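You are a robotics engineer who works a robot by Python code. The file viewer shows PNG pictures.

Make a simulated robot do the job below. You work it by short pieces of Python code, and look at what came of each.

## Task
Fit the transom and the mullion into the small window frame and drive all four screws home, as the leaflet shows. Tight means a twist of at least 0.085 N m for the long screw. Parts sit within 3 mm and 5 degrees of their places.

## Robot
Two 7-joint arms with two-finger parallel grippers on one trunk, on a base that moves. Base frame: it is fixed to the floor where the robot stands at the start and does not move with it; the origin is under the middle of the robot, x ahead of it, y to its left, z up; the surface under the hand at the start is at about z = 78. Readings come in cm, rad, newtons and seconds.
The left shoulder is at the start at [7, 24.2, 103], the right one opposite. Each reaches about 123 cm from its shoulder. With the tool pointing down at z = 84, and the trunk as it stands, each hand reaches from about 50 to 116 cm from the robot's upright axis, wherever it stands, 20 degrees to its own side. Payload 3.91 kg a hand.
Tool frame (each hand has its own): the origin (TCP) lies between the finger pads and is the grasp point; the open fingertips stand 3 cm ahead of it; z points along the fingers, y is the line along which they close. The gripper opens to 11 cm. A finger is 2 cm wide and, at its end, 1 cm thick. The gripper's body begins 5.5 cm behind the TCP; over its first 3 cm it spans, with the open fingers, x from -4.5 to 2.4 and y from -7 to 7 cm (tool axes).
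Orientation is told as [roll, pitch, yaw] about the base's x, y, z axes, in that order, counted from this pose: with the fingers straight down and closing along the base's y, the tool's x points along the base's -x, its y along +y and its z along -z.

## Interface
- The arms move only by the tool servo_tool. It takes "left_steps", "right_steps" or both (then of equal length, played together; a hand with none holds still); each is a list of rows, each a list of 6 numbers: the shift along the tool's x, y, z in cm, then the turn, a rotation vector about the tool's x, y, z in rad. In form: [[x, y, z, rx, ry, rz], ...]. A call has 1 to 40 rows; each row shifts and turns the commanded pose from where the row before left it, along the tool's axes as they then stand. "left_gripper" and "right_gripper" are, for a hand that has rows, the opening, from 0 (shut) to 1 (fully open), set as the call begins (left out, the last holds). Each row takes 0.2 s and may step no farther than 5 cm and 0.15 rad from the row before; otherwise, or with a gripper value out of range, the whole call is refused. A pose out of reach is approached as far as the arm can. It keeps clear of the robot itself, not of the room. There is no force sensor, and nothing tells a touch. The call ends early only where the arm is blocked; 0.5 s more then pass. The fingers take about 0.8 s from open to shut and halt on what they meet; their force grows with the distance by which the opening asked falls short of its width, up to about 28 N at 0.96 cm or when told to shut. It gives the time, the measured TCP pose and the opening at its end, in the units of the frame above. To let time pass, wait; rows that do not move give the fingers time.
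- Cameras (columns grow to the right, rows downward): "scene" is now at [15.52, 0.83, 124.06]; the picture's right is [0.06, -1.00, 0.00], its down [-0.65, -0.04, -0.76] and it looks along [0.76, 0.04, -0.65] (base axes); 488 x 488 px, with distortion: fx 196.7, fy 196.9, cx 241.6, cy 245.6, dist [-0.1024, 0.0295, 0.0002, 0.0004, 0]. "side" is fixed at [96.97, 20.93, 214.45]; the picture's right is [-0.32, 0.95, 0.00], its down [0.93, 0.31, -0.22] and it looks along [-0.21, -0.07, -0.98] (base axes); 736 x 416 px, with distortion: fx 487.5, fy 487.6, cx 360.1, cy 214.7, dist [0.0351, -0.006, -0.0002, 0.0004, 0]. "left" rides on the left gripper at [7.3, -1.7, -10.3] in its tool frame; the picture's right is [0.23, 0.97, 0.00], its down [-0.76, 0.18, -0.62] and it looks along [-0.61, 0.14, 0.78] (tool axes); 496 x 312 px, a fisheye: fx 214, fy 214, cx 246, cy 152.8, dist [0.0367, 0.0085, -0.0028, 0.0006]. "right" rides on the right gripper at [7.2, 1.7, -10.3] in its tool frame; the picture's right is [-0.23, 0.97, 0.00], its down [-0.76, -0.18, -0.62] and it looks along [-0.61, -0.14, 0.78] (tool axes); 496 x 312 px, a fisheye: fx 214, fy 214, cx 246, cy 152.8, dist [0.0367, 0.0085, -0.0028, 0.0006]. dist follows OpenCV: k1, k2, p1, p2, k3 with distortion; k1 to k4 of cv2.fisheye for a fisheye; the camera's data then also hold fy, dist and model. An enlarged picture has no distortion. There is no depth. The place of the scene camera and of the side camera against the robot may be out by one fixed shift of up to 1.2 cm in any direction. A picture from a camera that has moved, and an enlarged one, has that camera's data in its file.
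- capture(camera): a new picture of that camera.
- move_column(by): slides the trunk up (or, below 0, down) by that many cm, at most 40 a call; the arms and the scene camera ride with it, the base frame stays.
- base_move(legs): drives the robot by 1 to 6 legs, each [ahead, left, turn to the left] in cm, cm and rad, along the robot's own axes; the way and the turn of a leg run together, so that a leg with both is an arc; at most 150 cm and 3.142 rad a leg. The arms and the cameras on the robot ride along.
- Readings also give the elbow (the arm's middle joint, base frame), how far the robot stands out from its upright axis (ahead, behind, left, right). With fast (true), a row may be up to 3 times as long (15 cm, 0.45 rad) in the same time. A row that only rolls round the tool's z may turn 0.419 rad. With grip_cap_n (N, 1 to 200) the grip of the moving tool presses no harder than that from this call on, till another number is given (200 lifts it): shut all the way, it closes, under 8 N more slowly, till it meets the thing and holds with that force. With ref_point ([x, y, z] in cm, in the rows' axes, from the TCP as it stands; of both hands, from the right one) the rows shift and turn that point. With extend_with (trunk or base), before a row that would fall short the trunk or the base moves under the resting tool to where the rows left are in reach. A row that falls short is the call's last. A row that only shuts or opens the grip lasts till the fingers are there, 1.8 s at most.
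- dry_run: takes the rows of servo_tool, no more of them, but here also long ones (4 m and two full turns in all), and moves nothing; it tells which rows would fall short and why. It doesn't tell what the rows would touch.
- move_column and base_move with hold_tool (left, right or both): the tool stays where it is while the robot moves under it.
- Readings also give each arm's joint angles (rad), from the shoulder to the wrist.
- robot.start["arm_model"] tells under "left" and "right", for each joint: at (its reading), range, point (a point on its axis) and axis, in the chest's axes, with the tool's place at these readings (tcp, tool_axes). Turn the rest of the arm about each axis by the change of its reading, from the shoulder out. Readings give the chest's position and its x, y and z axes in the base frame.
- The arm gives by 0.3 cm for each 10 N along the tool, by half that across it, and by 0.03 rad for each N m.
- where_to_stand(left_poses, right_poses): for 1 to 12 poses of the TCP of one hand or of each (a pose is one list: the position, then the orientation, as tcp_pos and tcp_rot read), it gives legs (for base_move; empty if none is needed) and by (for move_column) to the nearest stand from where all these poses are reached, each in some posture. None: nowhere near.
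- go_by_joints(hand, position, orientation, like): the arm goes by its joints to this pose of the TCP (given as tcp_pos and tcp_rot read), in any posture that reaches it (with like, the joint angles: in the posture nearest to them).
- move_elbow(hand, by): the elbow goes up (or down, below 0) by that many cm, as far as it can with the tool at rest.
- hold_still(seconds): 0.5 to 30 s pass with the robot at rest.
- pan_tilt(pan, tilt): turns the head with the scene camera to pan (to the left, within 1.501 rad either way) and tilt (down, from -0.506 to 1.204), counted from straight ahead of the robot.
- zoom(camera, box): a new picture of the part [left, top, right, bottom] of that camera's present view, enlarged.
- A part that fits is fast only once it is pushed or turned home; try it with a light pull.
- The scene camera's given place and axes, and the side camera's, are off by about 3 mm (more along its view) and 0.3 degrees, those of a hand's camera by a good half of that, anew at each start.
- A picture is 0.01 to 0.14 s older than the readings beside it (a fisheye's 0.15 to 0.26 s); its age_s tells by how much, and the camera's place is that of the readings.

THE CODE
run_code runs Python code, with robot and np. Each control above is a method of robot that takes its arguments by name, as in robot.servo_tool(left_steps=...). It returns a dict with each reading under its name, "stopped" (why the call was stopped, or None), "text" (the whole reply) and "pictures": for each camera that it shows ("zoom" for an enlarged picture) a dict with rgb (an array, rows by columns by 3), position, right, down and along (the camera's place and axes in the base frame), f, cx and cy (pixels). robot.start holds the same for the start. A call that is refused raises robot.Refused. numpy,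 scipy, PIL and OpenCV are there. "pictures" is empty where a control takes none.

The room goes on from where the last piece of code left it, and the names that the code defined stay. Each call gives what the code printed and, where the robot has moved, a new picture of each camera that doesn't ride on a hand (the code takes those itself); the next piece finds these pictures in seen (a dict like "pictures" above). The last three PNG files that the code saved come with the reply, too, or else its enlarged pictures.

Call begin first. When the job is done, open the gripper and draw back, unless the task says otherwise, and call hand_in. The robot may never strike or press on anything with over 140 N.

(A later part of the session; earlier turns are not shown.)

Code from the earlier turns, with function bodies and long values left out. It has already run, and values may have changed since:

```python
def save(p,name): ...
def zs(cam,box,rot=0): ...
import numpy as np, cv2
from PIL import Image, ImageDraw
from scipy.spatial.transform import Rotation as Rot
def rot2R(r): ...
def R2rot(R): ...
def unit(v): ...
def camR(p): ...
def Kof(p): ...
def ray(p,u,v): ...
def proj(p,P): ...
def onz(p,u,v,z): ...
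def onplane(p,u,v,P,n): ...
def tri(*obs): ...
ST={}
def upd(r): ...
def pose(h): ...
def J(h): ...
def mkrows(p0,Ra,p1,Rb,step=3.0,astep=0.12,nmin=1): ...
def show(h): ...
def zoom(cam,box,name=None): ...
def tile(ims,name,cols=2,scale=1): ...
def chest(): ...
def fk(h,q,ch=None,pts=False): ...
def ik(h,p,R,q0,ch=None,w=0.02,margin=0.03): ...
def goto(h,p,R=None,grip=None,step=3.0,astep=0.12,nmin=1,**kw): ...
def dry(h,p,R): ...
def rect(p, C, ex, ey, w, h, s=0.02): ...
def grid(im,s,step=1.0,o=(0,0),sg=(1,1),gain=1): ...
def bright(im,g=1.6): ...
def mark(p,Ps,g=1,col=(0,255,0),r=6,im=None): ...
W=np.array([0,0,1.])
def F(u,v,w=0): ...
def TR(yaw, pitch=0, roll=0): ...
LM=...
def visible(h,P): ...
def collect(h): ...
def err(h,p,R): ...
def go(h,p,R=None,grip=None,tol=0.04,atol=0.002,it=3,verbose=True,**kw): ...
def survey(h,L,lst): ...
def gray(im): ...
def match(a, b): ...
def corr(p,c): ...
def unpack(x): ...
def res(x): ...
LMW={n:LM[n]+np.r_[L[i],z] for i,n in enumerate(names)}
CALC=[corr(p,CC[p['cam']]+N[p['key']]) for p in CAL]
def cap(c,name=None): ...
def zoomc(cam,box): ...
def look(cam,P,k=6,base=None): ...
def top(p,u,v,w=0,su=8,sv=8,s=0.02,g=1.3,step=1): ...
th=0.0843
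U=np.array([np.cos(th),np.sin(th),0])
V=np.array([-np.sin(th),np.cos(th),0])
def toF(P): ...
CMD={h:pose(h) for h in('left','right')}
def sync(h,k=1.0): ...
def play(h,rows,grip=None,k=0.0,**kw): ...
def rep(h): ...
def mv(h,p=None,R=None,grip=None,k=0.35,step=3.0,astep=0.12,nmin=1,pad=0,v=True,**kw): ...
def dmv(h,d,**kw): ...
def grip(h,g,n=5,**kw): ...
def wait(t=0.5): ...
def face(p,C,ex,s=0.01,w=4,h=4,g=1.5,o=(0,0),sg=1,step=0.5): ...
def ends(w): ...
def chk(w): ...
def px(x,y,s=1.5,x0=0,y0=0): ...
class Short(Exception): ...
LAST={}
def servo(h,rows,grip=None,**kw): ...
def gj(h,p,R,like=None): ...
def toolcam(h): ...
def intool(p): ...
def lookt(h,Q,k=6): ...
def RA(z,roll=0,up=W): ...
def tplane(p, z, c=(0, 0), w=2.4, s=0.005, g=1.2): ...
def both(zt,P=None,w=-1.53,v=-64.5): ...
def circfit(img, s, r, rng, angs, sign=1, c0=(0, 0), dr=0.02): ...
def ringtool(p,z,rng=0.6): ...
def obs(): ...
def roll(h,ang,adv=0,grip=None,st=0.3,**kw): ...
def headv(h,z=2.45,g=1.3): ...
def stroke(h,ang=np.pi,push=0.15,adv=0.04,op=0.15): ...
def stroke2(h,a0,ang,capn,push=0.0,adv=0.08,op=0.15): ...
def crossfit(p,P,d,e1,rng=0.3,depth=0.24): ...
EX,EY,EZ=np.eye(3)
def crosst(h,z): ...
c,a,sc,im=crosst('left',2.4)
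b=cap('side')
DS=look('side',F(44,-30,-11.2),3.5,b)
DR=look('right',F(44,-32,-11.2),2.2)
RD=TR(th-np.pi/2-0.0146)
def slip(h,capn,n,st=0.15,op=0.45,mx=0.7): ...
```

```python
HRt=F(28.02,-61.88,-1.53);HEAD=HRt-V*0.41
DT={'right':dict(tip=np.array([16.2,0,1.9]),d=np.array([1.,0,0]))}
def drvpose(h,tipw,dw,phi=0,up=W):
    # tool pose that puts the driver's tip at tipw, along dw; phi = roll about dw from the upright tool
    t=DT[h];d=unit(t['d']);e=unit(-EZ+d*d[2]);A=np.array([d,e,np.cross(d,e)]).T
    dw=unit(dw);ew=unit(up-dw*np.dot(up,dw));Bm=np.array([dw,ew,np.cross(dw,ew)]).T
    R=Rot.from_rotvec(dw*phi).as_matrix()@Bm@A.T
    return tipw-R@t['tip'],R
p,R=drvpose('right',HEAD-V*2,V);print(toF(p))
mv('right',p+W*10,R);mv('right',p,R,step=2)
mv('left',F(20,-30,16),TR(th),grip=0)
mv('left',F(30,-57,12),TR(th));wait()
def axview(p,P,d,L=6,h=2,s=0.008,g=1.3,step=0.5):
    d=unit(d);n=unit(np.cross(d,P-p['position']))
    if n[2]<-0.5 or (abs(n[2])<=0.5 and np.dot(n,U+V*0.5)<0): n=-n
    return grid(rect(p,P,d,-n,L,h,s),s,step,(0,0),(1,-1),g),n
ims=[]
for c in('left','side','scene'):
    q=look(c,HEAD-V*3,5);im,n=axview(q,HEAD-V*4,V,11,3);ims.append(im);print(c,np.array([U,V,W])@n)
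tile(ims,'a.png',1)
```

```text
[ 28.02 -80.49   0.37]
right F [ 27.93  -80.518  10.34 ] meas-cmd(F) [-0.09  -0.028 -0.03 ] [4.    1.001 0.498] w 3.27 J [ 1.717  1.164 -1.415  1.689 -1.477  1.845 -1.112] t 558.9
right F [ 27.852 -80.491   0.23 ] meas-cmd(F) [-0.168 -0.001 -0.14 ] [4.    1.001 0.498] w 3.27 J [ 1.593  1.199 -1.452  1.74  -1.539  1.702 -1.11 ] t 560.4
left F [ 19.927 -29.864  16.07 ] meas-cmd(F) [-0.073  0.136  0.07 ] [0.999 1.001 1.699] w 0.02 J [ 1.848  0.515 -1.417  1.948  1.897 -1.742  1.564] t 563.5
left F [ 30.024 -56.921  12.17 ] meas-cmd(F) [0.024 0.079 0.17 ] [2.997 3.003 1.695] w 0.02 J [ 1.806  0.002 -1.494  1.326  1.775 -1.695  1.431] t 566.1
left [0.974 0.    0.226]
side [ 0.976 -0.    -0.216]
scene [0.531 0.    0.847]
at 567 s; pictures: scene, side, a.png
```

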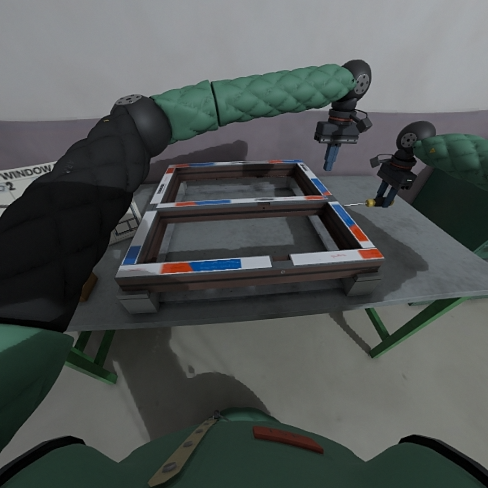

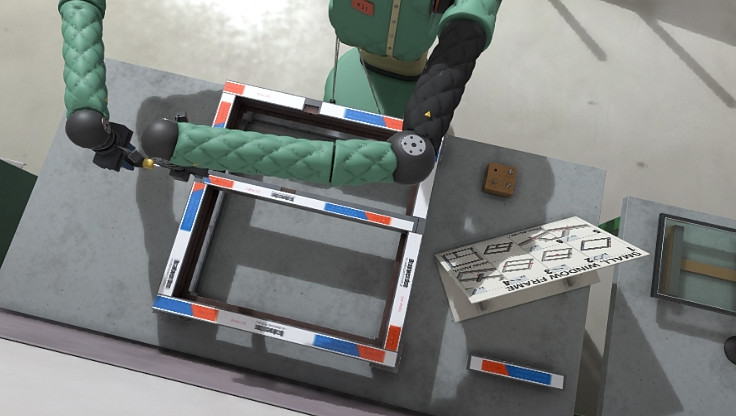

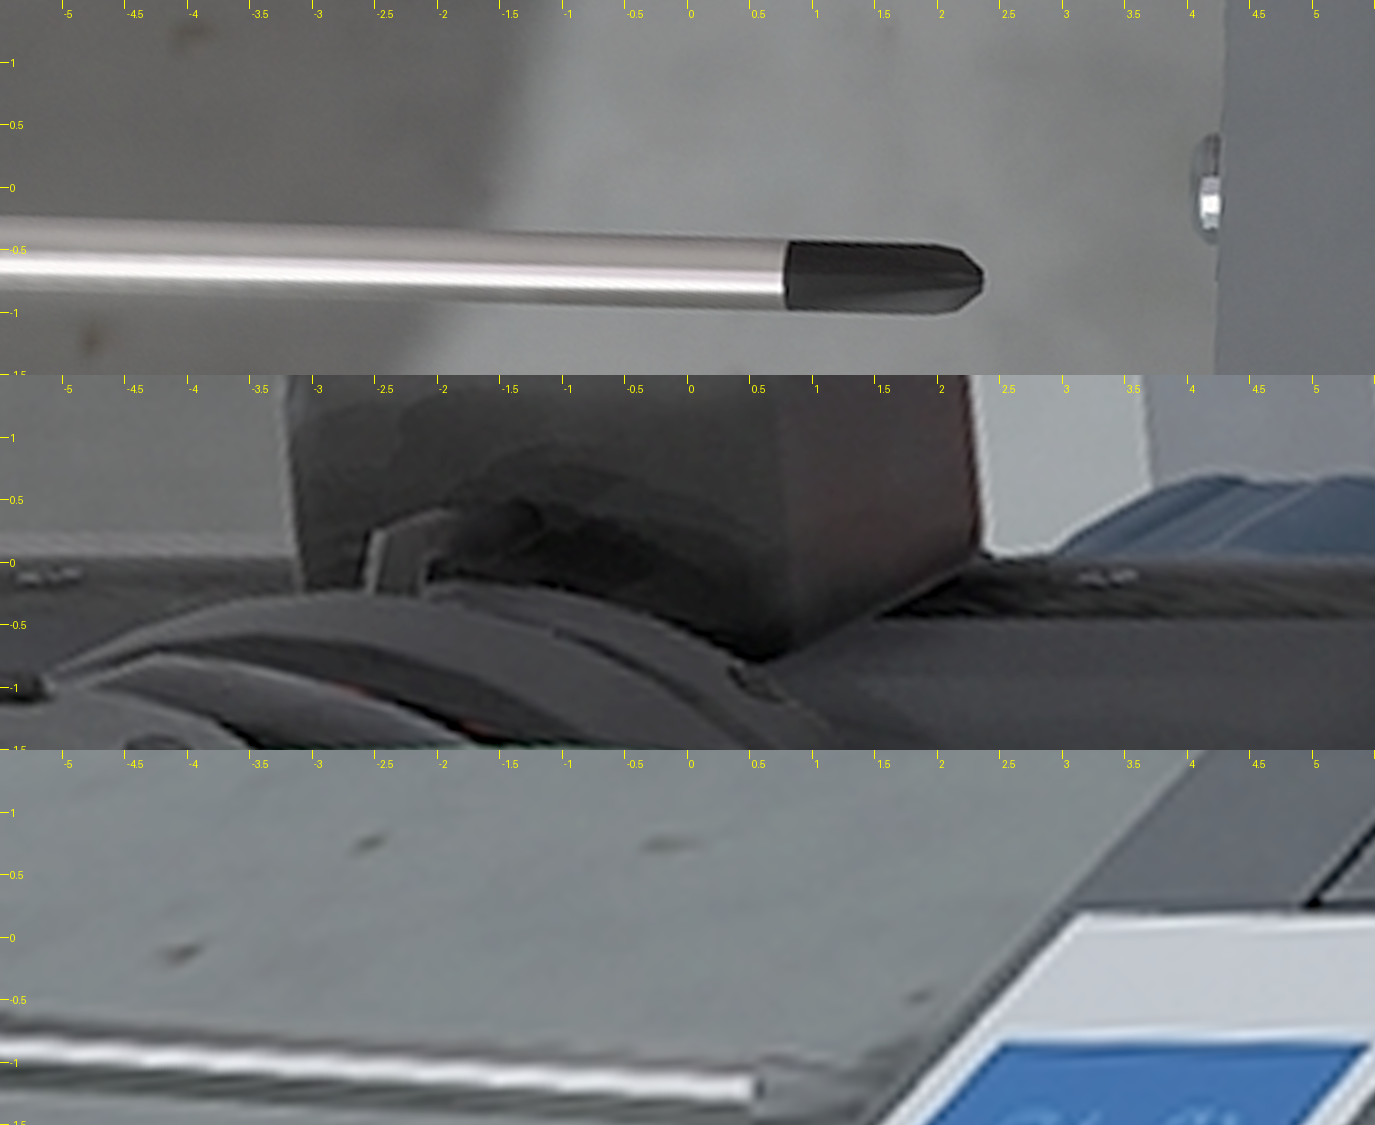

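```python
def setdrv(h,tipw,dw):
    p,R=CMD[h];DT[h]=dict(tip=R.T@(tipw-p),d=R.T@unit(dw));print(DT[h])
setdrv('right',HEAD-V*1.95-U*0.48-W*1.235,V-0.0185*U-0.0486*W)
p,R=drvpose('right',HEAD-V*0.8,V);mv('right',p,R,k=0,step=0.5)
mv('left',F(30,-63,12),TR(th));wait()
def views(cams_,head,d,s0=-3,L=9,h=2.4,s=0.008,marks=None):
    ims=[];N_=[]
    for c in cams_:
        q=look(c,head+d*s0*0.5,6 if c!='left' and c!='right' else 5)
        d=unit(d);n=unit(np.cross(d,head-q['position']))
        if n[2]<-0.5 or (abs(n[2])<=0.5 and np.dot(n,U+V*0.5)<0): n=-n
        im=rect(q,head+d*s0,d,-n,L,h,s)
        im=Image.fromarray(grid(im,s,0.5,(s0,0),(1,-1),1.4));dr=ImageDraw.Draw(im)
        for x in range(0,im.width,24): dr.line([x,im.height//2,x+4,im.height//2],fill=(0,255,0))
        for M in (marks if marks is not None else []):
            X=onplane(q,*proj(q,M),head,np.cross(d,n))-head-d*s0
            x,y=im.width//2+X@d/s,im.height//2-X@n/s;dr.ellipse([x-4,y-4,x+4,y+4],outline=(255,0,255))
        ims.append(np.array(im));N_.append(n);print(c,'n',np.array([U,V,W])@n,'cam',toF(q['position']));LAST[c]=q
    return ims,N_
def regframe(verbose=True):
    # frame landmarks now, by the side camera, against the first survey
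    b=cap('side');A=[];Bq=[]
    for n in LM:
        if n in('rt','lt','bt'):continue
        P=LMW[n];r0=[p for p in CALC if p['cam']=='side' and p['lm']==n][0]
        T=rect(r0,P,U,V,3.0,3.0,0.025).astype(np.float32);q=look('side',P,6,b)
        d,m=match(T,rect(q,P,U,V,5.5,5.5,0.025).astype(np.float32))
        if m>0.93: A.append(toF(P)[:2]);Bq.append(d*0.025)
    A=np.array(A);Bq=np.array(Bq)
    M=np.vstack([np.c_[np.ones(len(A)),np.zeros(len(A)),-A[:,1]],np.c_[np.zeros(len(A)),np.ones(len(A)),A[:,0]]])
    x,*_=np.linalg.lstsq(M,np.r_[Bq[:,0],Bq[:,1]],rcond=None)
    print('frame shift',x,len(A),np.abs(M@x-np.r_[Bq[:,0],Bq[:,1]]).max());FS[:]=x
FS=np.zeros(3)
def G(u,v,w=0): return F(u+FS[0]-FS[2]*v,v+FS[1]+FS[2]*u,w)
regframe();print(toF(G(27.94,-62,-1.53)))
ims,N_=views(['left','scene'],HEAD,V,-2.5,9,marks=[G(25.76,-61.72),G(23.9,-61.4)])
tile(ims,'a.png',1)
```

```text
{'tip': array([16.246, -0.417,  3.109]), 'd': array([ 0.999, -0.018,  0.05 ])}
right F [ 28.182 -79.436   0.66 ] meas-cmd(F) [ 0.042  0.041 -0.103] [ 2.031 -0.953 -1.22 ] w 3.26 J [ 1.593  1.192 -1.435  1.745 -1.497  1.693 -1.073] t 567.6
left F [ 30.045 -63.084  11.87 ] meas-cmd(F) [ 0.045 -0.084 -0.13 ] [2.997 3.003 1.695] w 0.02 J [ 1.808 -0.115 -1.499  1.182  1.766 -1.693  1.401] t 568.8
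frame shift [0.019 0.025 0.001] 8 0.04502391388473286
[ 28.033 -61.942  -1.53 ]
left n [ 0.975 -0.     0.221] cam [ 22.598 -64.622  22.394]
scene n [0.532 0.    0.847] cam [-26.886 -25.558  32.934]
at 569 s; pictures: scene, side, a.png
```

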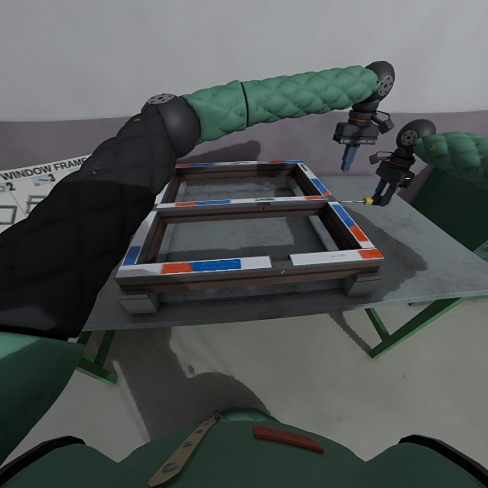

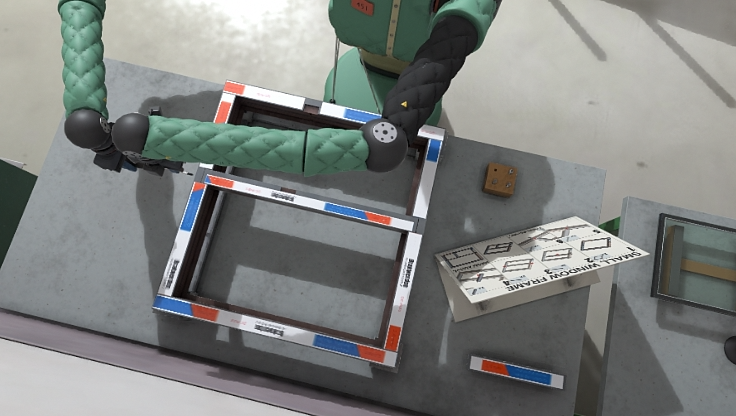

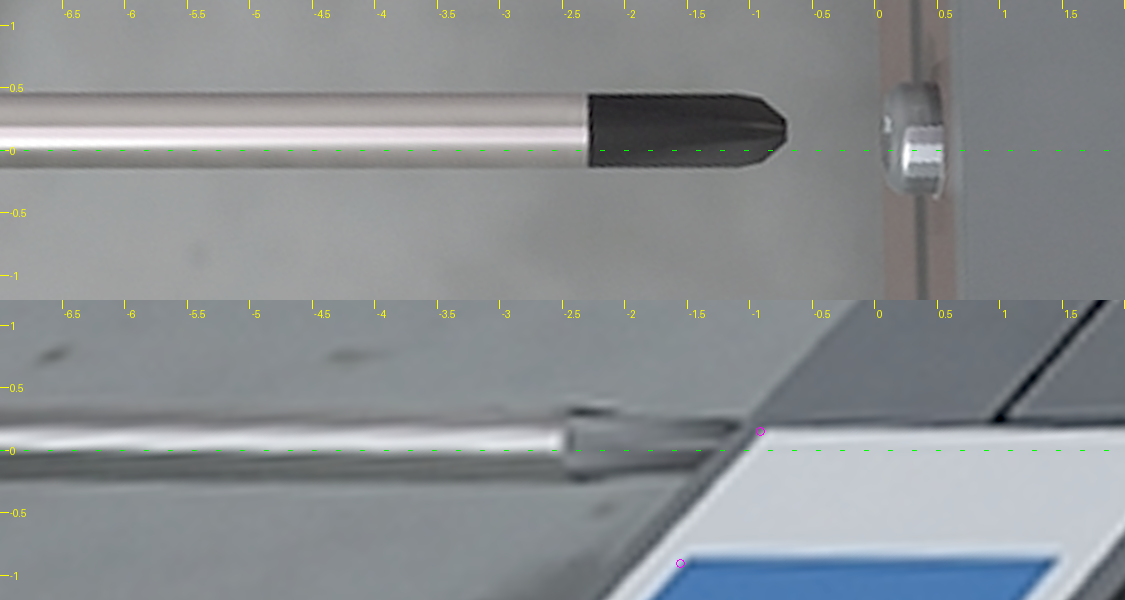

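```python
def swing(h,tipw,dw,phi0,phi1,st=0.06,tip1=None,**kw):
    n=max(1,int(np.ceil(abs(phi1-phi0)/st)));rows=[];p,R=CMD[h]
    if tip1 is None: tip1=tipw
    for i in range(1,n+1):
        p1,R1=drvpose(h,tipw+(tip1-tipw)*i/n,dw,phi0+(phi1-phi0)*i/n)
        rows+=mkrows(p,R,p1,R1,4,0.14);p,R=p1,R1
    return play(h,rows,**kw)
mv('left',F(30,-61.5,14),TR(th))
TP=HEAD-U*0.08
swing('right',TP-V*0.8,V,0,-0.6,0.1,tip1=TP-V*0.3);wait();rep('right')
ims,N_=views(['left','scene'],HEAD,V,-2.5,9,marks=[G(25.76,-61.72),G(23.9,-61.4)])
tile(ims,'a.png',1)
```

```text
left F [ 29.946 -61.53   14.   ] meas-cmd(F) [-0.054 -0.03   0.   ] [-3.001  0.996  2.701] w 0.02 J [ 1.824 -0.091 -1.48   1.204  1.777 -1.714  1.407] t 570.0
right F [ 26.693 -79.009   0.39 ] meas-cmd(F) [-0.051 -0.032 -0.041] [-3.567 -0.169  1.389] w 3.26 J [ 1.487  1.398 -1.377  2.028 -1.826  1.136 -0.974] t 572.3
left n [ 0.977 -0.     0.211] cam [ 22.43  -63.283  24.364]
scene n [0.531 0.    0.847] cam [-27.006 -25.548  32.944]
at 572 s; pictures: scene, side, a.png
```

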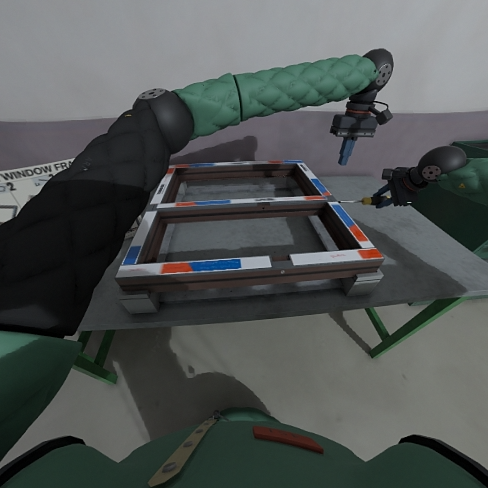

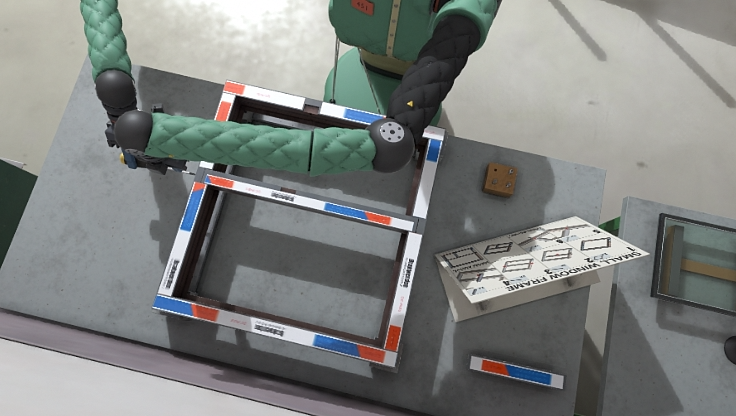

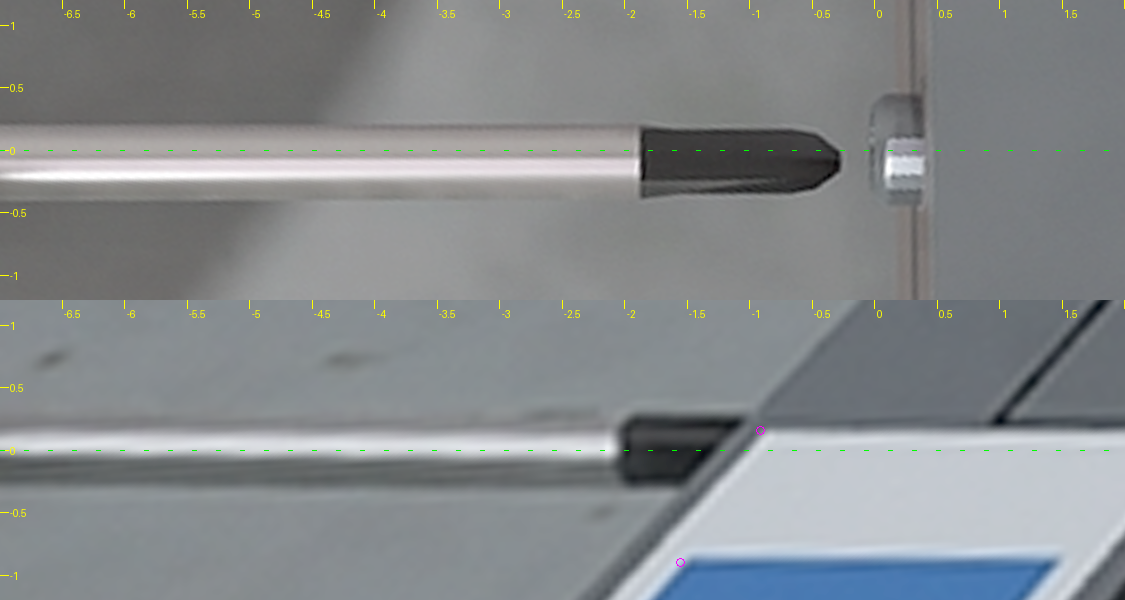

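```python
TP=HEAD-U*0.02-W*0.03
def lv(c='left',head=None,d=None):
    head=HEAD if head is None else head;d=V if d is None else d
    q=look(c,head-d*1,6);n=unit(np.cross(d,head-q['position']))
    if n[2]<-0.5 or (abs(n[2])<=0.5 and np.dot(n,U+V*0.5)<0): n=-n
    return grid(rect(q,head-d*0.8,d,-n,3.2,1.6,0.008),0.008,0.5,(-0.8,0),(1,-1),1.4)
def hv(h='right'): return cv2.resize(bright(lookt(h,[0.5,0,1.0],2.6),1.3),(248,248),interpolation=cv2.INTER_AREA)
play('right',[[0.]*6]*3,0,grip_cap_n=9)
ims=[];hs=[hv()]
swing('right',TP-V*0.3,V,-0.6,-0.6,tip1=TP+V*0.1);wait();ims.append(lv());rep('right')
swing('right',TP+V*0.1,V,-0.6,-0.6,tip1=TP+V*0.4);wait();ims.append(lv());rep('right')
for a,b in((-0.6,-0.45),(-0.45,-0.3),(-0.3,-0.15),(-0.15,0)):
    swing('right',TP+V*0.4,V,a,b,0.05);wait();ims.append(lv());hs.append(hv());rep('right')
tile(ims,'a.png',3);tile(hs,'b.png',5)
```

```text
right F [ 26.834 -78.519   0.35 ] meas-cmd(F) [ 0.031  0.057 -0.051] [-1.604  2.857 -1.459] w 3.17 J [ 1.487  1.393 -1.377  2.032 -1.831  1.141 -0.967] t 574.5
right F [ 26.778 -78.233   0.34 ] meas-cmd(F) [-0.026  0.043 -0.061] [-1.634  4.853  0.642] w 3.17 J [ 1.485  1.389 -1.377  2.033 -1.833  1.143 -0.96 ] t 575.5
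right F [ 27.069 -78.238   0.6  ] meas-cmd(F) [-0.041  0.039  0.043] [-2.934 -2.333  1.136] w 3.17 J [ 1.499  1.34  -1.37   1.976 -1.738  1.285 -0.998] t 577.1
right F [ 27.409 -78.246   0.67 ] meas-cmd(F) [-0.027  0.03   0.004] [-7.131  2.478  2.356] w 3.17 J [ 1.52   1.288 -1.37   1.909 -1.656  1.435 -1.025] t 578.8
right F [ 27.733 -78.213   0.73 ] meas-cmd(F) [-0.042  0.063  0.004] [-1.183 -6.717  4.803] w 3.17 J [ 1.534  1.237 -1.375  1.841 -1.583  1.566 -1.042] t 580.1
right F [ 28.129 -78.287   0.62 ] meas-cmd(F) [ 0.009 -0.011 -0.113] [-0.037 -4.909  1.581] w 3.17 J [ 1.546  1.183 -1.386  1.765 -1.517  1.698 -1.052] t 581.6
at 582 s; pictures: scene, side, a.png, b.png
```

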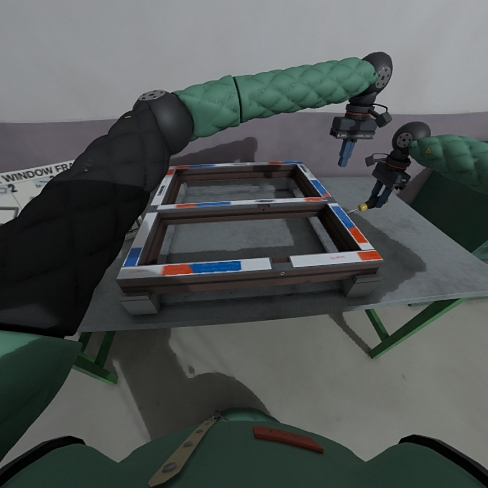

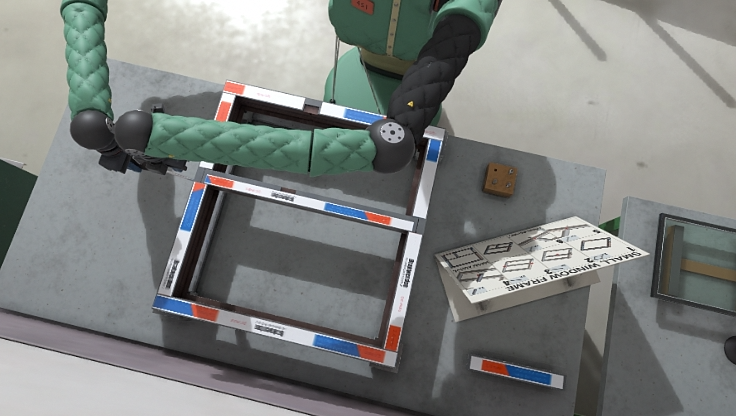

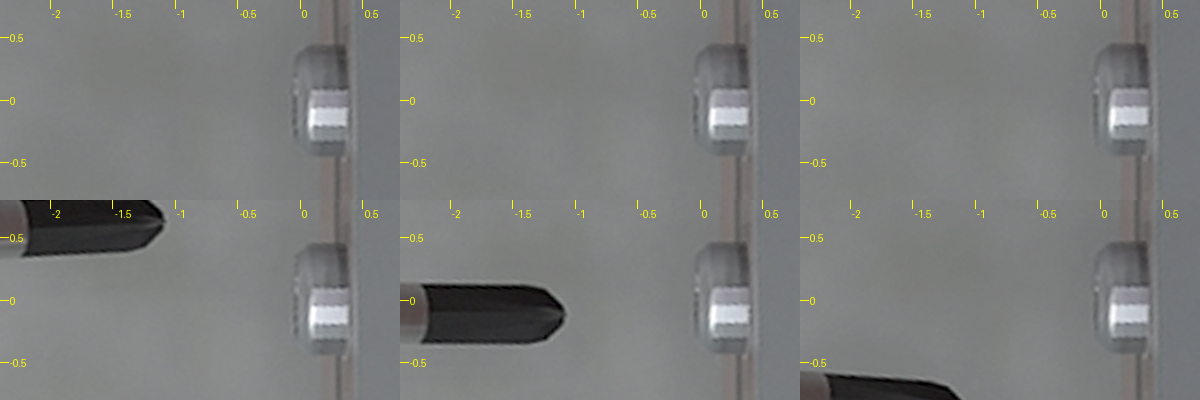

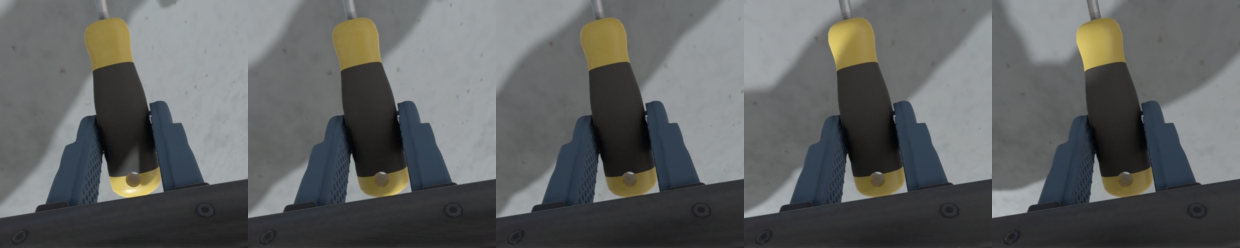

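```python
dmv('right',(0,-2.5,0))
g=np.array([0,0,2.3]);Rq=Rot.from_rotvec([0,-np.radians(22),0]).as_matrix()
DT['right']=dict(tip=g+Rq@(DT['right']['tip']-g),d=Rq@DT['right']['d']);print(DT)
p,R=drvpose('right',TP-V*1.5,V,-0.3);mv('right',p,R,k=0,astep=0.06);wait()
ims,N_=views(['left','scene'],HEAD,V,-3.5,11,4,marks=[G(25.76,-61.72),G(23.9,-61.4)])
tile(ims,'a.png',1)
```

```text
right F [ 28.154 -80.718   0.48 ] meas-cmd(F) [ 0.034  0.058 -0.253] [-0.037 -4.909  1.581] w 3.17 J [ 1.541  1.201 -1.379  1.735 -1.52   1.703 -1.1  ] t 582.3
{'right': {'tip': array([14.76 , -0.417,  9.136]), 'd': array([ 0.907, -0.018,  0.42 ])}}
right F [ 27.543 -81.058   0.29 ] meas-cmd(F) [ 0.044 -0.029 -0.175] [-2.058 -5.648 -4.077] w 3.17 J [ 1.391  1.344 -1.269  1.777 -1.274  1.281 -1.302] t 584.6
left n [0.977 0.    0.211] cam [ 22.42  -63.282  24.364]
scene n [ 0.544 -0.     0.839] cam [-26.959 -25.592  34.134]
at 585 s; pictures: scene, side, a.png
```

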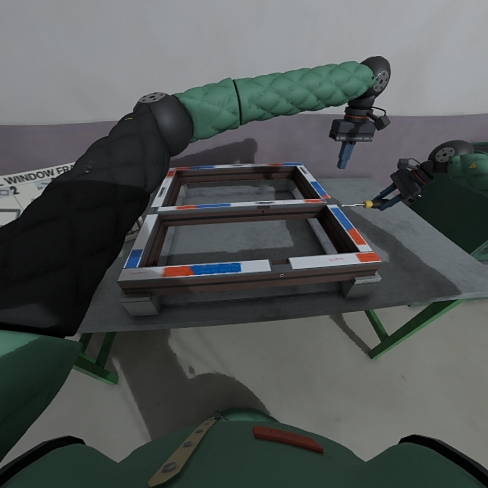

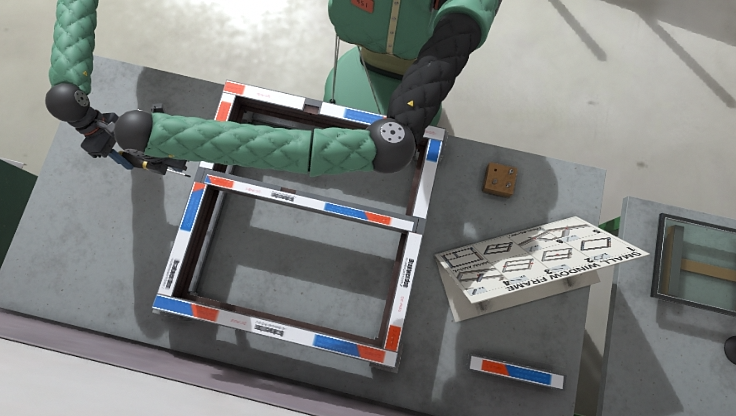

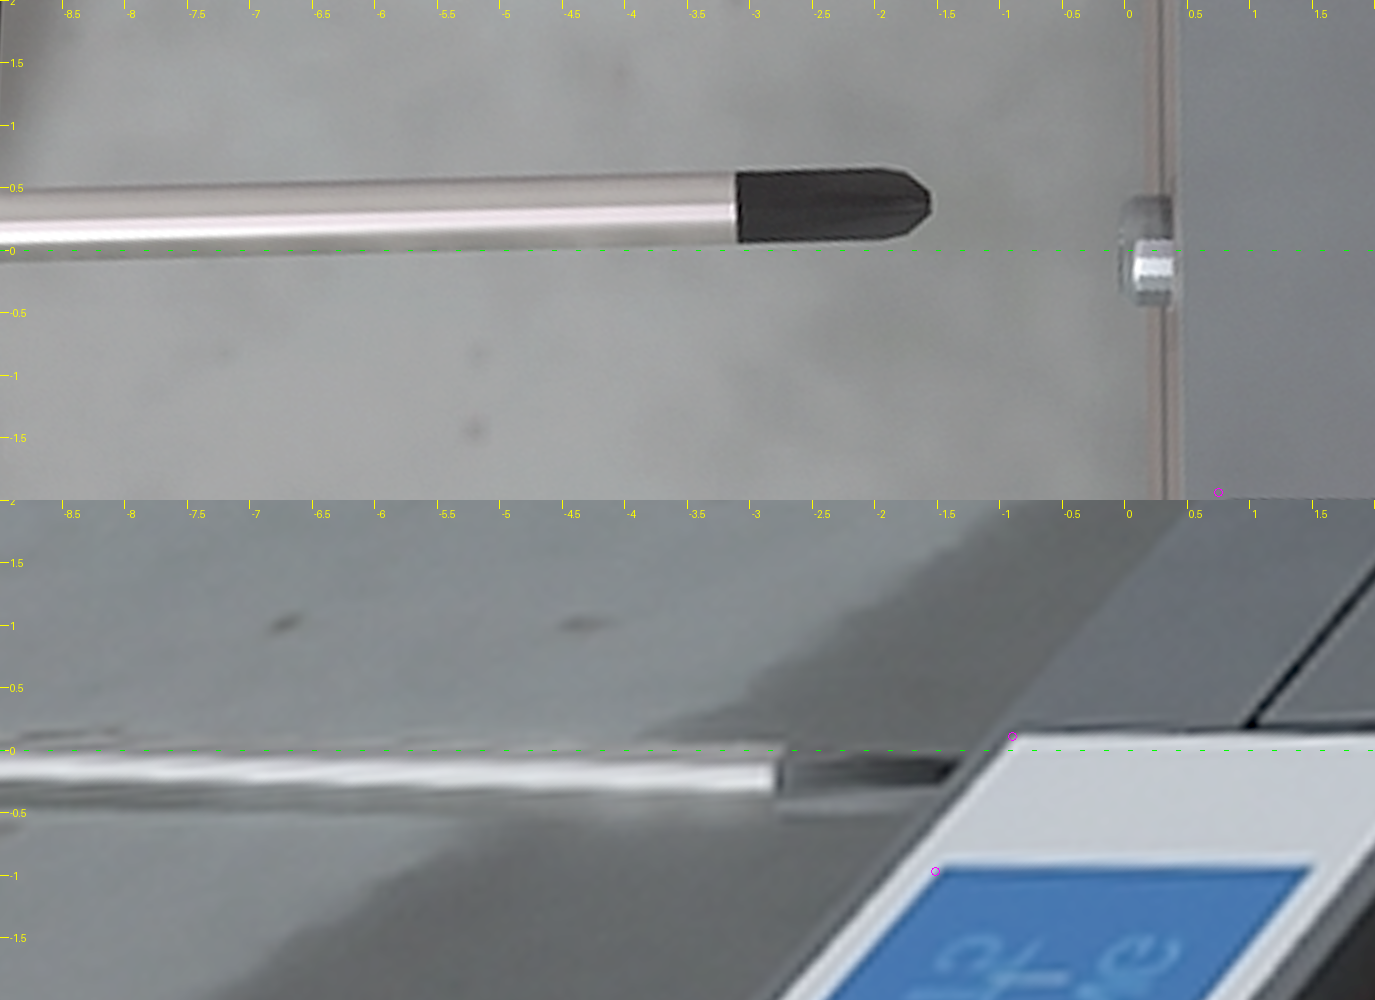

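```python
def solve2(N_,o,d): return np.linalg.solve(np.array([N_[0],N_[1],d]),[o[0],o[1],0])
setdrv('right',HEAD+solve2(N_,(0.38,-0.30),V)-V*1.52,V+solve2(N_,(0.024,-0.011),V))
TP=HEAD-W*0.04
p,R=drvpose('right',TP-V*0.4,V,-0.55);mv('right',p,R,k=0,astep=0.06,step=0.5);wait()
ims,N_=views(['left','scene'],HEAD,V,-2.5,9,marks=[G(25.76,-61.72),G(23.9,-61.4)])
tile(ims,'a.png',1)
```

```text
{'tip': array([14.406, -0.074,  9.867]), 'd': array([0.889, 0.003, 0.458])}
right F [ 27.022 -79.98    0.22 ] meas-cmd(F) [ 0.043  0.035 -0.128] [-1.368  4.099 -0.066] w 3.17 J [ 1.323  1.419 -1.246  1.868 -1.274  1.012 -1.433] t 586.5
left n [0.977 0.    0.211] cam [ 22.42  -63.282  24.364]
scene n [0.544 0.    0.839] cam [-26.999 -25.589  34.144]
at 587 s; pictures: scene, side, a.png
```

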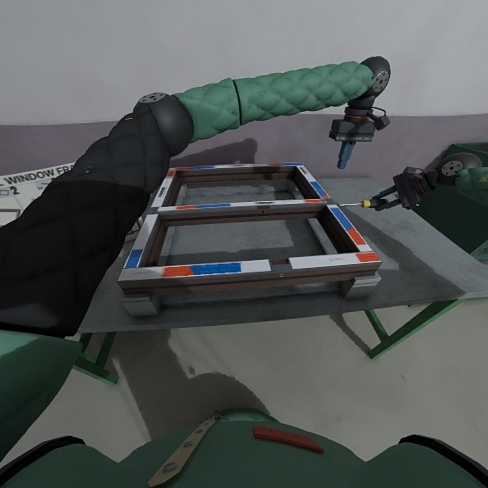

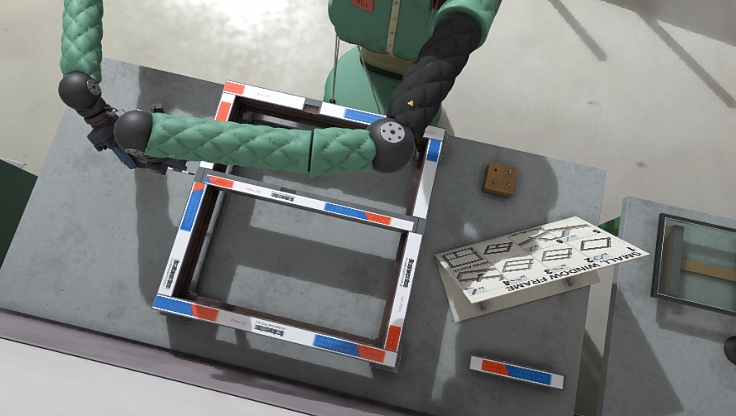

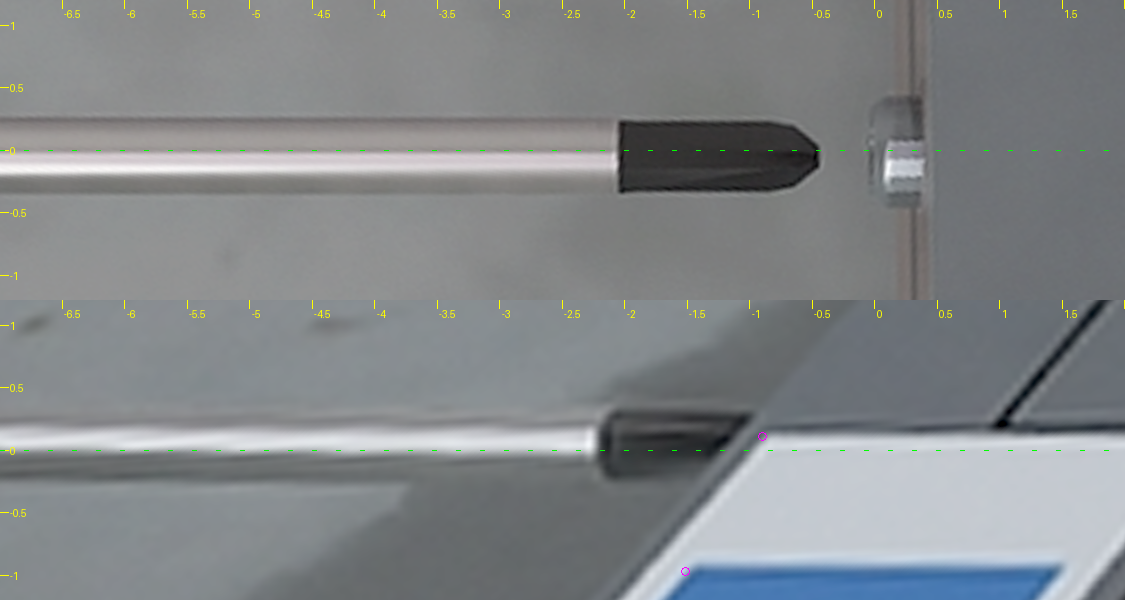

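```python
TP=HEAD-W*0.09+U*0.04
ims=[];hs=[hv()]
swing('right',TP-V*0.4,V,-0.55,-0.55,tip1=TP+V*0.12);wait();ims.append(lv());rep('right')
swing('right',TP+V*0.12,V,-0.55,-0.55,tip1=TP+V*0.4);wait();ims.append(lv());rep('right')
for a,b in((-0.55,-0.4),(-0.4,-0.25)):
    swing('right',TP+V*0.4,V,a,b,0.05);wait();ims.append(lv());hs.append(hv());rep('right')
tile(ims,'a.png',2);tile(hs,'b.png',5)
```

```text
right F [ 27.059 -79.541   0.25 ] meas-cmd(F) [ 0.04  -0.047 -0.048] [-1.368  4.099 -0.066] w 3.17 J [ 1.302  1.414 -1.213  1.874 -1.283  1.023 -1.417] t 588.1
right F [ 27.126 -79.346   0.08 ] meas-cmd(F) [ 0.107 -0.132 -0.218] [-5.712  1.019 -1.85 ] w 3.17 J [ 1.304  1.412 -1.211  1.878 -1.29   1.023 -1.408] t 588.9
right F [ 27.289 -79.32    0.47 ] meas-cmd(F) [-0.028 -0.105  0.038] [ 0.139 -5.47   2.337] w 3.17 J [ 1.33   1.363 -1.21   1.824 -1.262  1.18  -1.358] t 590.6
right F [ 27.613 -79.277   0.38 ] meas-cmd(F) [-0.018 -0.062 -0.14 ] [-2.318 -3.014  2.46 ] w 3.17 J [ 1.358  1.312 -1.213  1.765 -1.234  1.337 -1.3  ] t 592.2
at 592 s; pictures: scene, side, a.png, b.png
```

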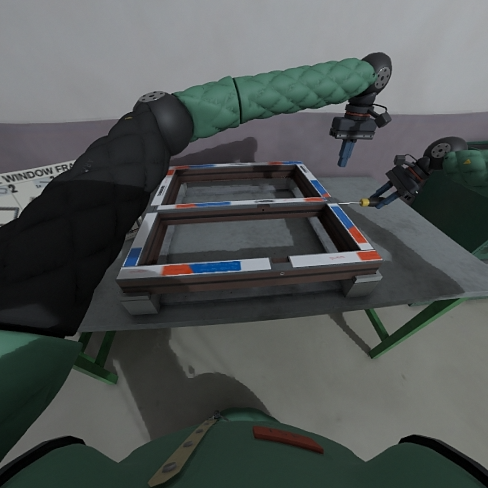

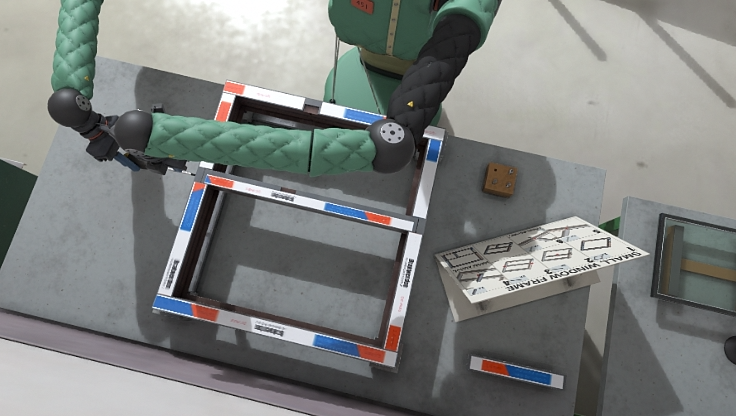

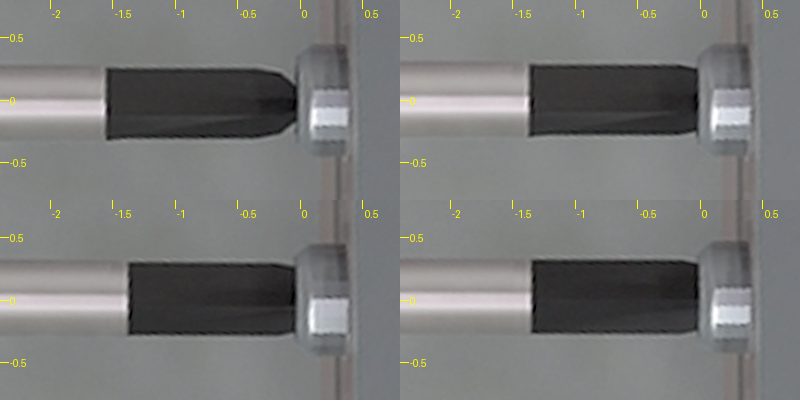

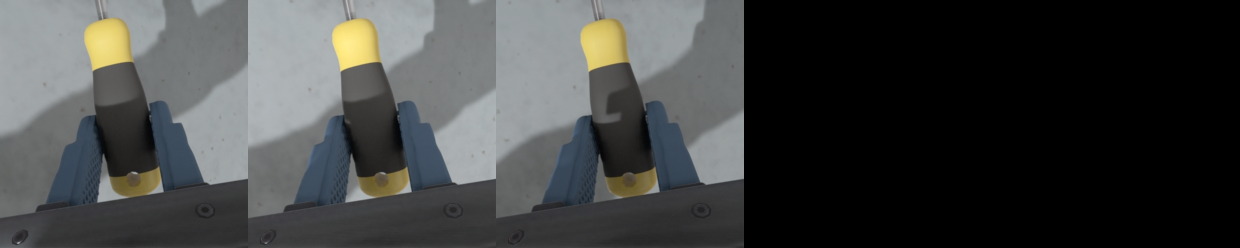

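```python
def lv2(c='left',head=None,d=None):
    head=HEAD if head is None else head;d=V if d is None else d
    q=look(c,head,6);n=unit(np.cross(d,head-q['position']))
    if n[2]<-0.5 or (abs(n[2])<=0.5 and np.dot(n,U+V*0.5)<0): n=-n
    return grid(rect(q,head-d*0.5,d,-n,2.2,1.3,0.006),0.006,0.5,(-0.5,0),(1,-1),1.4)
ims=[lv2()];hs=[hv()]
swing('right',TP+V*0.4,V,-0.25,-0.25,tip1=TP+V*0.5)
a=-0.25
for i in range(5):
    swing('right',TP+V*0.5,V,a,a+0.12,0.04);a+=0.12;wait();ims.append(lv2());hs.append(hv());rep('right')
tile(ims,'a.png',3);tile(hs,'b.png',6)
```

```text
right F [ 27.884 -79.28    0.55 ] meas-cmd(F) [-0.007 -0.165 -0.006] [-5.157 -7.156  2.301] w 3.15 J [ 1.412  1.274 -1.262  1.716 -1.206  1.445 -1.257] t 594.2
right F [ 28.391 -79.222   0.47 ] meas-cmd(F) [ 0.238 -0.108 -0.09 ] [ 0.687 -3.811  4.198] w 3.17 J [ 1.426  1.234 -1.271  1.662 -1.173  1.553 -1.215] t 595.9
right F [ 28.621 -79.232   0.42 ] meas-cmd(F) [ 0.208 -0.117 -0.113] [ 3.248 -2.076  7.811] w 3.17 J [ 1.438  1.192 -1.283  1.604 -1.138  1.662 -1.176] t 597.4
right F [ 28.857 -79.292   0.51 ] meas-cmd(F) [ 0.188 -0.177  0.034] [ 3.63  -6.831 -0.934] w 3.17 J [ 1.447  1.155 -1.297  1.552 -1.103  1.754 -1.129] t 598.7
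right F [ 29.108 -79.163   0.24 ] meas-cmd(F) [ 0.194 -0.048 -0.148] [-0.033 -3.039  3.883] w 3.18 J [ 1.456  1.114 -1.314  1.492 -1.068  1.859 -1.084] t 600.2
at 600 s; pictures: scene, side, a.png, b.png
```

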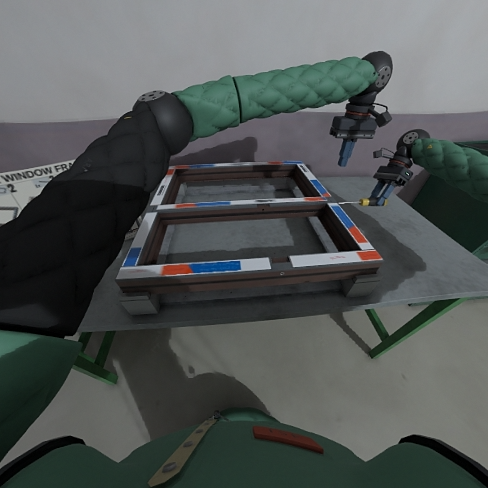

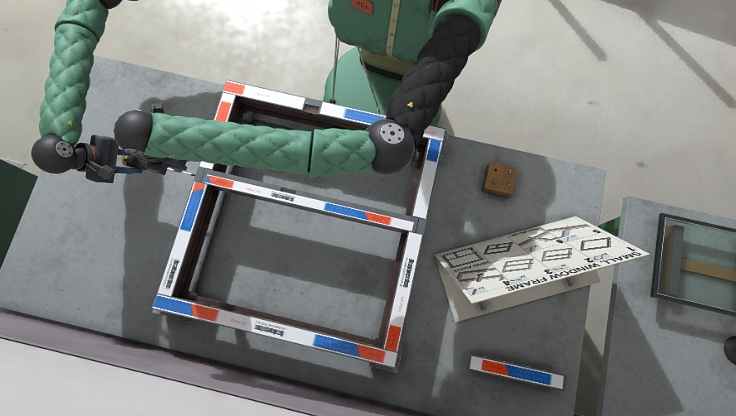

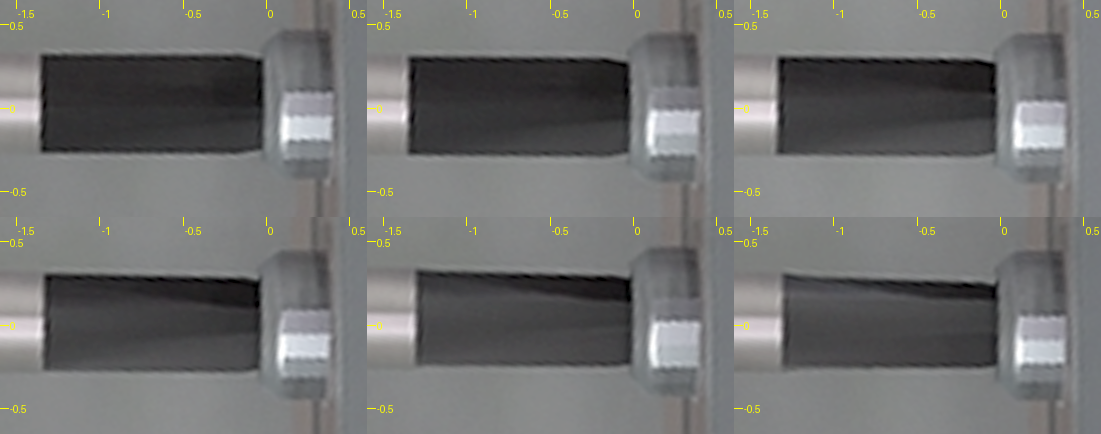

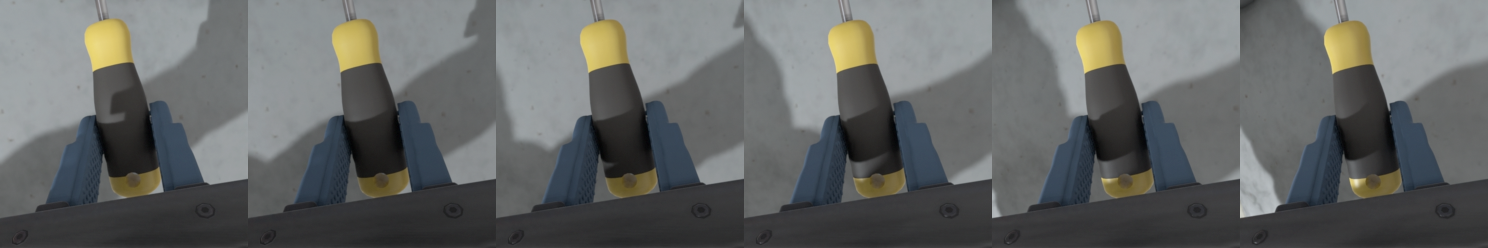

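```python
swing('right',TP+V*0.5,V,a,a+0.1,0.04);a+=0.1;wait();rep('right');i0=lv2()
swing('right',TP+V*0.5,V,a,a-0.04,tip1=TP+V*0.2)
swing('right',TP+V*0.2,V,a-0.04,a-0.04,tip1=TP-V*0.6)
a2=a-np.pi/2-0.05
swing('right',TP-V*0.6,V,a-0.04,a2,0.08);wait();rep('right');print(ST['right_elbow'])
ims,N_=views(['left','scene'],HEAD,V,-2.5,9,marks=[G(25.76,-61.72),G(23.9,-61.4)])
tile(ims,'a.png',1)
```

```text
right F [ 29.233 -79.113   0.29 ] meas-cmd(F) [ 0.122  0.002 -0.002] [ 5.216 -3.521  4.984] w 3.18 J [ 1.459  1.082 -1.326  1.443 -1.03   1.932 -1.047] t 601.5
right F [ 26.208 -80.112  -0.72 ] meas-cmd(F) [ 0.111  0.103 -0.054] [ 4.213 -0.818  0.262] w 3.17 J [ 1.197  1.557 -1.3    2.004 -1.122  0.293 -1.916] t 608.2
[11.42, -78.39, 102.61]
left n [ 0.977 -0.     0.211] cam [ 22.431 -63.273  24.364]
scene n [ 0.532 -0.     0.847] cam [-27.079 -25.582  33.084]
at 608 s; pictures: scene, side, a.png
```

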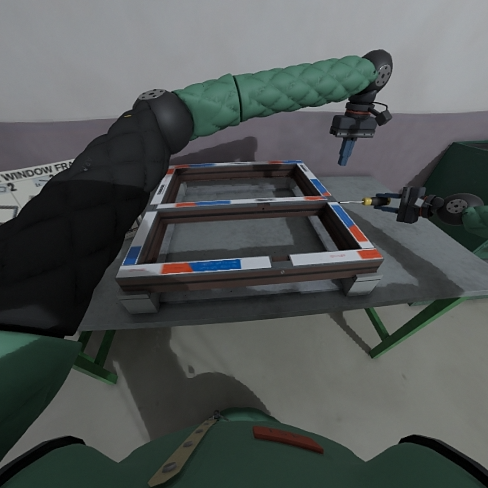

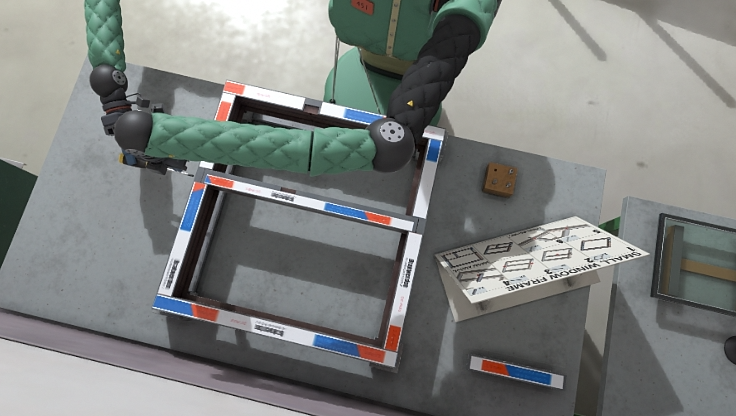

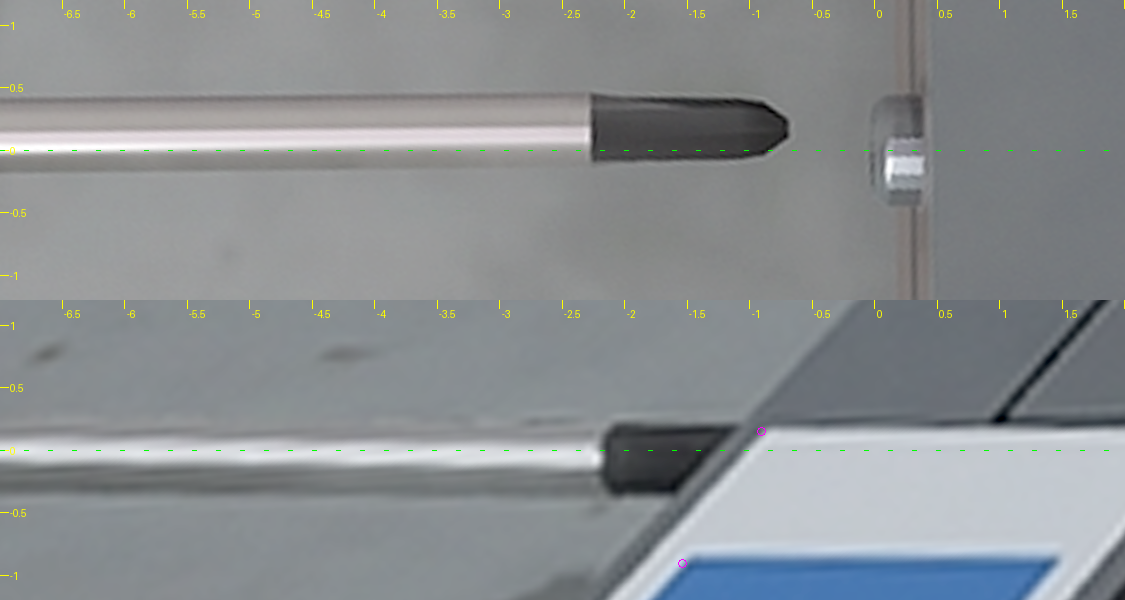

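```python
e=solve2(N_,(0.18,-0.08),V);p,R=CMD['right'];DT['right']['tip']=DT['right']['tip']+R.T@e
swing('right',TP-V*0.6,V,a2,a2,tip1=TP-V*0.25);wait()
ims=[lv2()]
swing('right',TP-V*0.25,V,a2,a2,tip1=TP+V*0.2);wait();ims.append(lv2())
swing('right',TP+V*0.2,V,a2,a2,tip1=TP+V*0.5);wait();ims.append(lv2());hs=[hv()];rep('right')
a=a2
for i in range(6):
    swing('right',TP+V*0.5,V,a,a+0.12,0.04);a+=0.12;wait();ims.append(lv2());hs.append(hv());rep('right')
tile(ims,'a.png',3);tile(hs,'b.png',7)
```

```text
right F [ 26.033 -79.093  -0.55 ] meas-cmd(F) [ 0.172  0.021 -0.127] [ 4.213 -0.816  1.262] w 3.17 J [ 1.199  1.555 -1.299  2.025 -1.206  0.286 -1.831] t 611.5
right F [ 26.129 -79.142  -0.56 ] meas-cmd(F) [ 0.109 -0.027 -0.392] [-0.747 -5.442 -0.04 ] w 3.17 J [ 1.225  1.539 -1.279  2.012 -1.293  0.428 -1.677] t 613.0
right F [ 26.259 -79.153  -0.2  ] meas-cmd(F) [ 0.051 -0.038 -0.266] [ 0.264 -4.587 -5.938] w 3.18 J [ 1.25   1.517 -1.26   1.991 -1.323  0.572 -1.578] t 614.3
right F [ 26.58  -79.039   0.06 ] meas-cmd(F) [ 0.156  0.075 -0.215] [-0.73  -5.562 -2.197] w 3.2 J [ 1.272  1.487 -1.244  1.962 -1.318  0.719 -1.517] t 615.7
right F [ 26.761 -79.034   0.47 ] meas-cmd(F) [0.099 0.08  0.013] [-2.125 -1.875 -2.081] w 3.19 J [ 1.299  1.454 -1.23   1.929 -1.311  0.866 -1.456] t 617.2
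right F [ 27.134 -79.016   0.59 ] meas-cmd(F) [ 0.213  0.099 -0.02 ] [-2.168 -5.977  0.588] w 3.23 J [ 1.321  1.417 -1.223  1.888 -1.29   1.002 -1.414] t 618.6
right F [ 27.326 -79.002   0.63 ] meas-cmd(F) [ 0.129  0.113 -0.1  ] [ -1.614 -11.933   5.089] w 3.33 J [ 1.342  1.379 -1.22   1.847 -1.271  1.129 -1.372] t 620.1
at 620 s; pictures: scene, side, a.png, b.png
```

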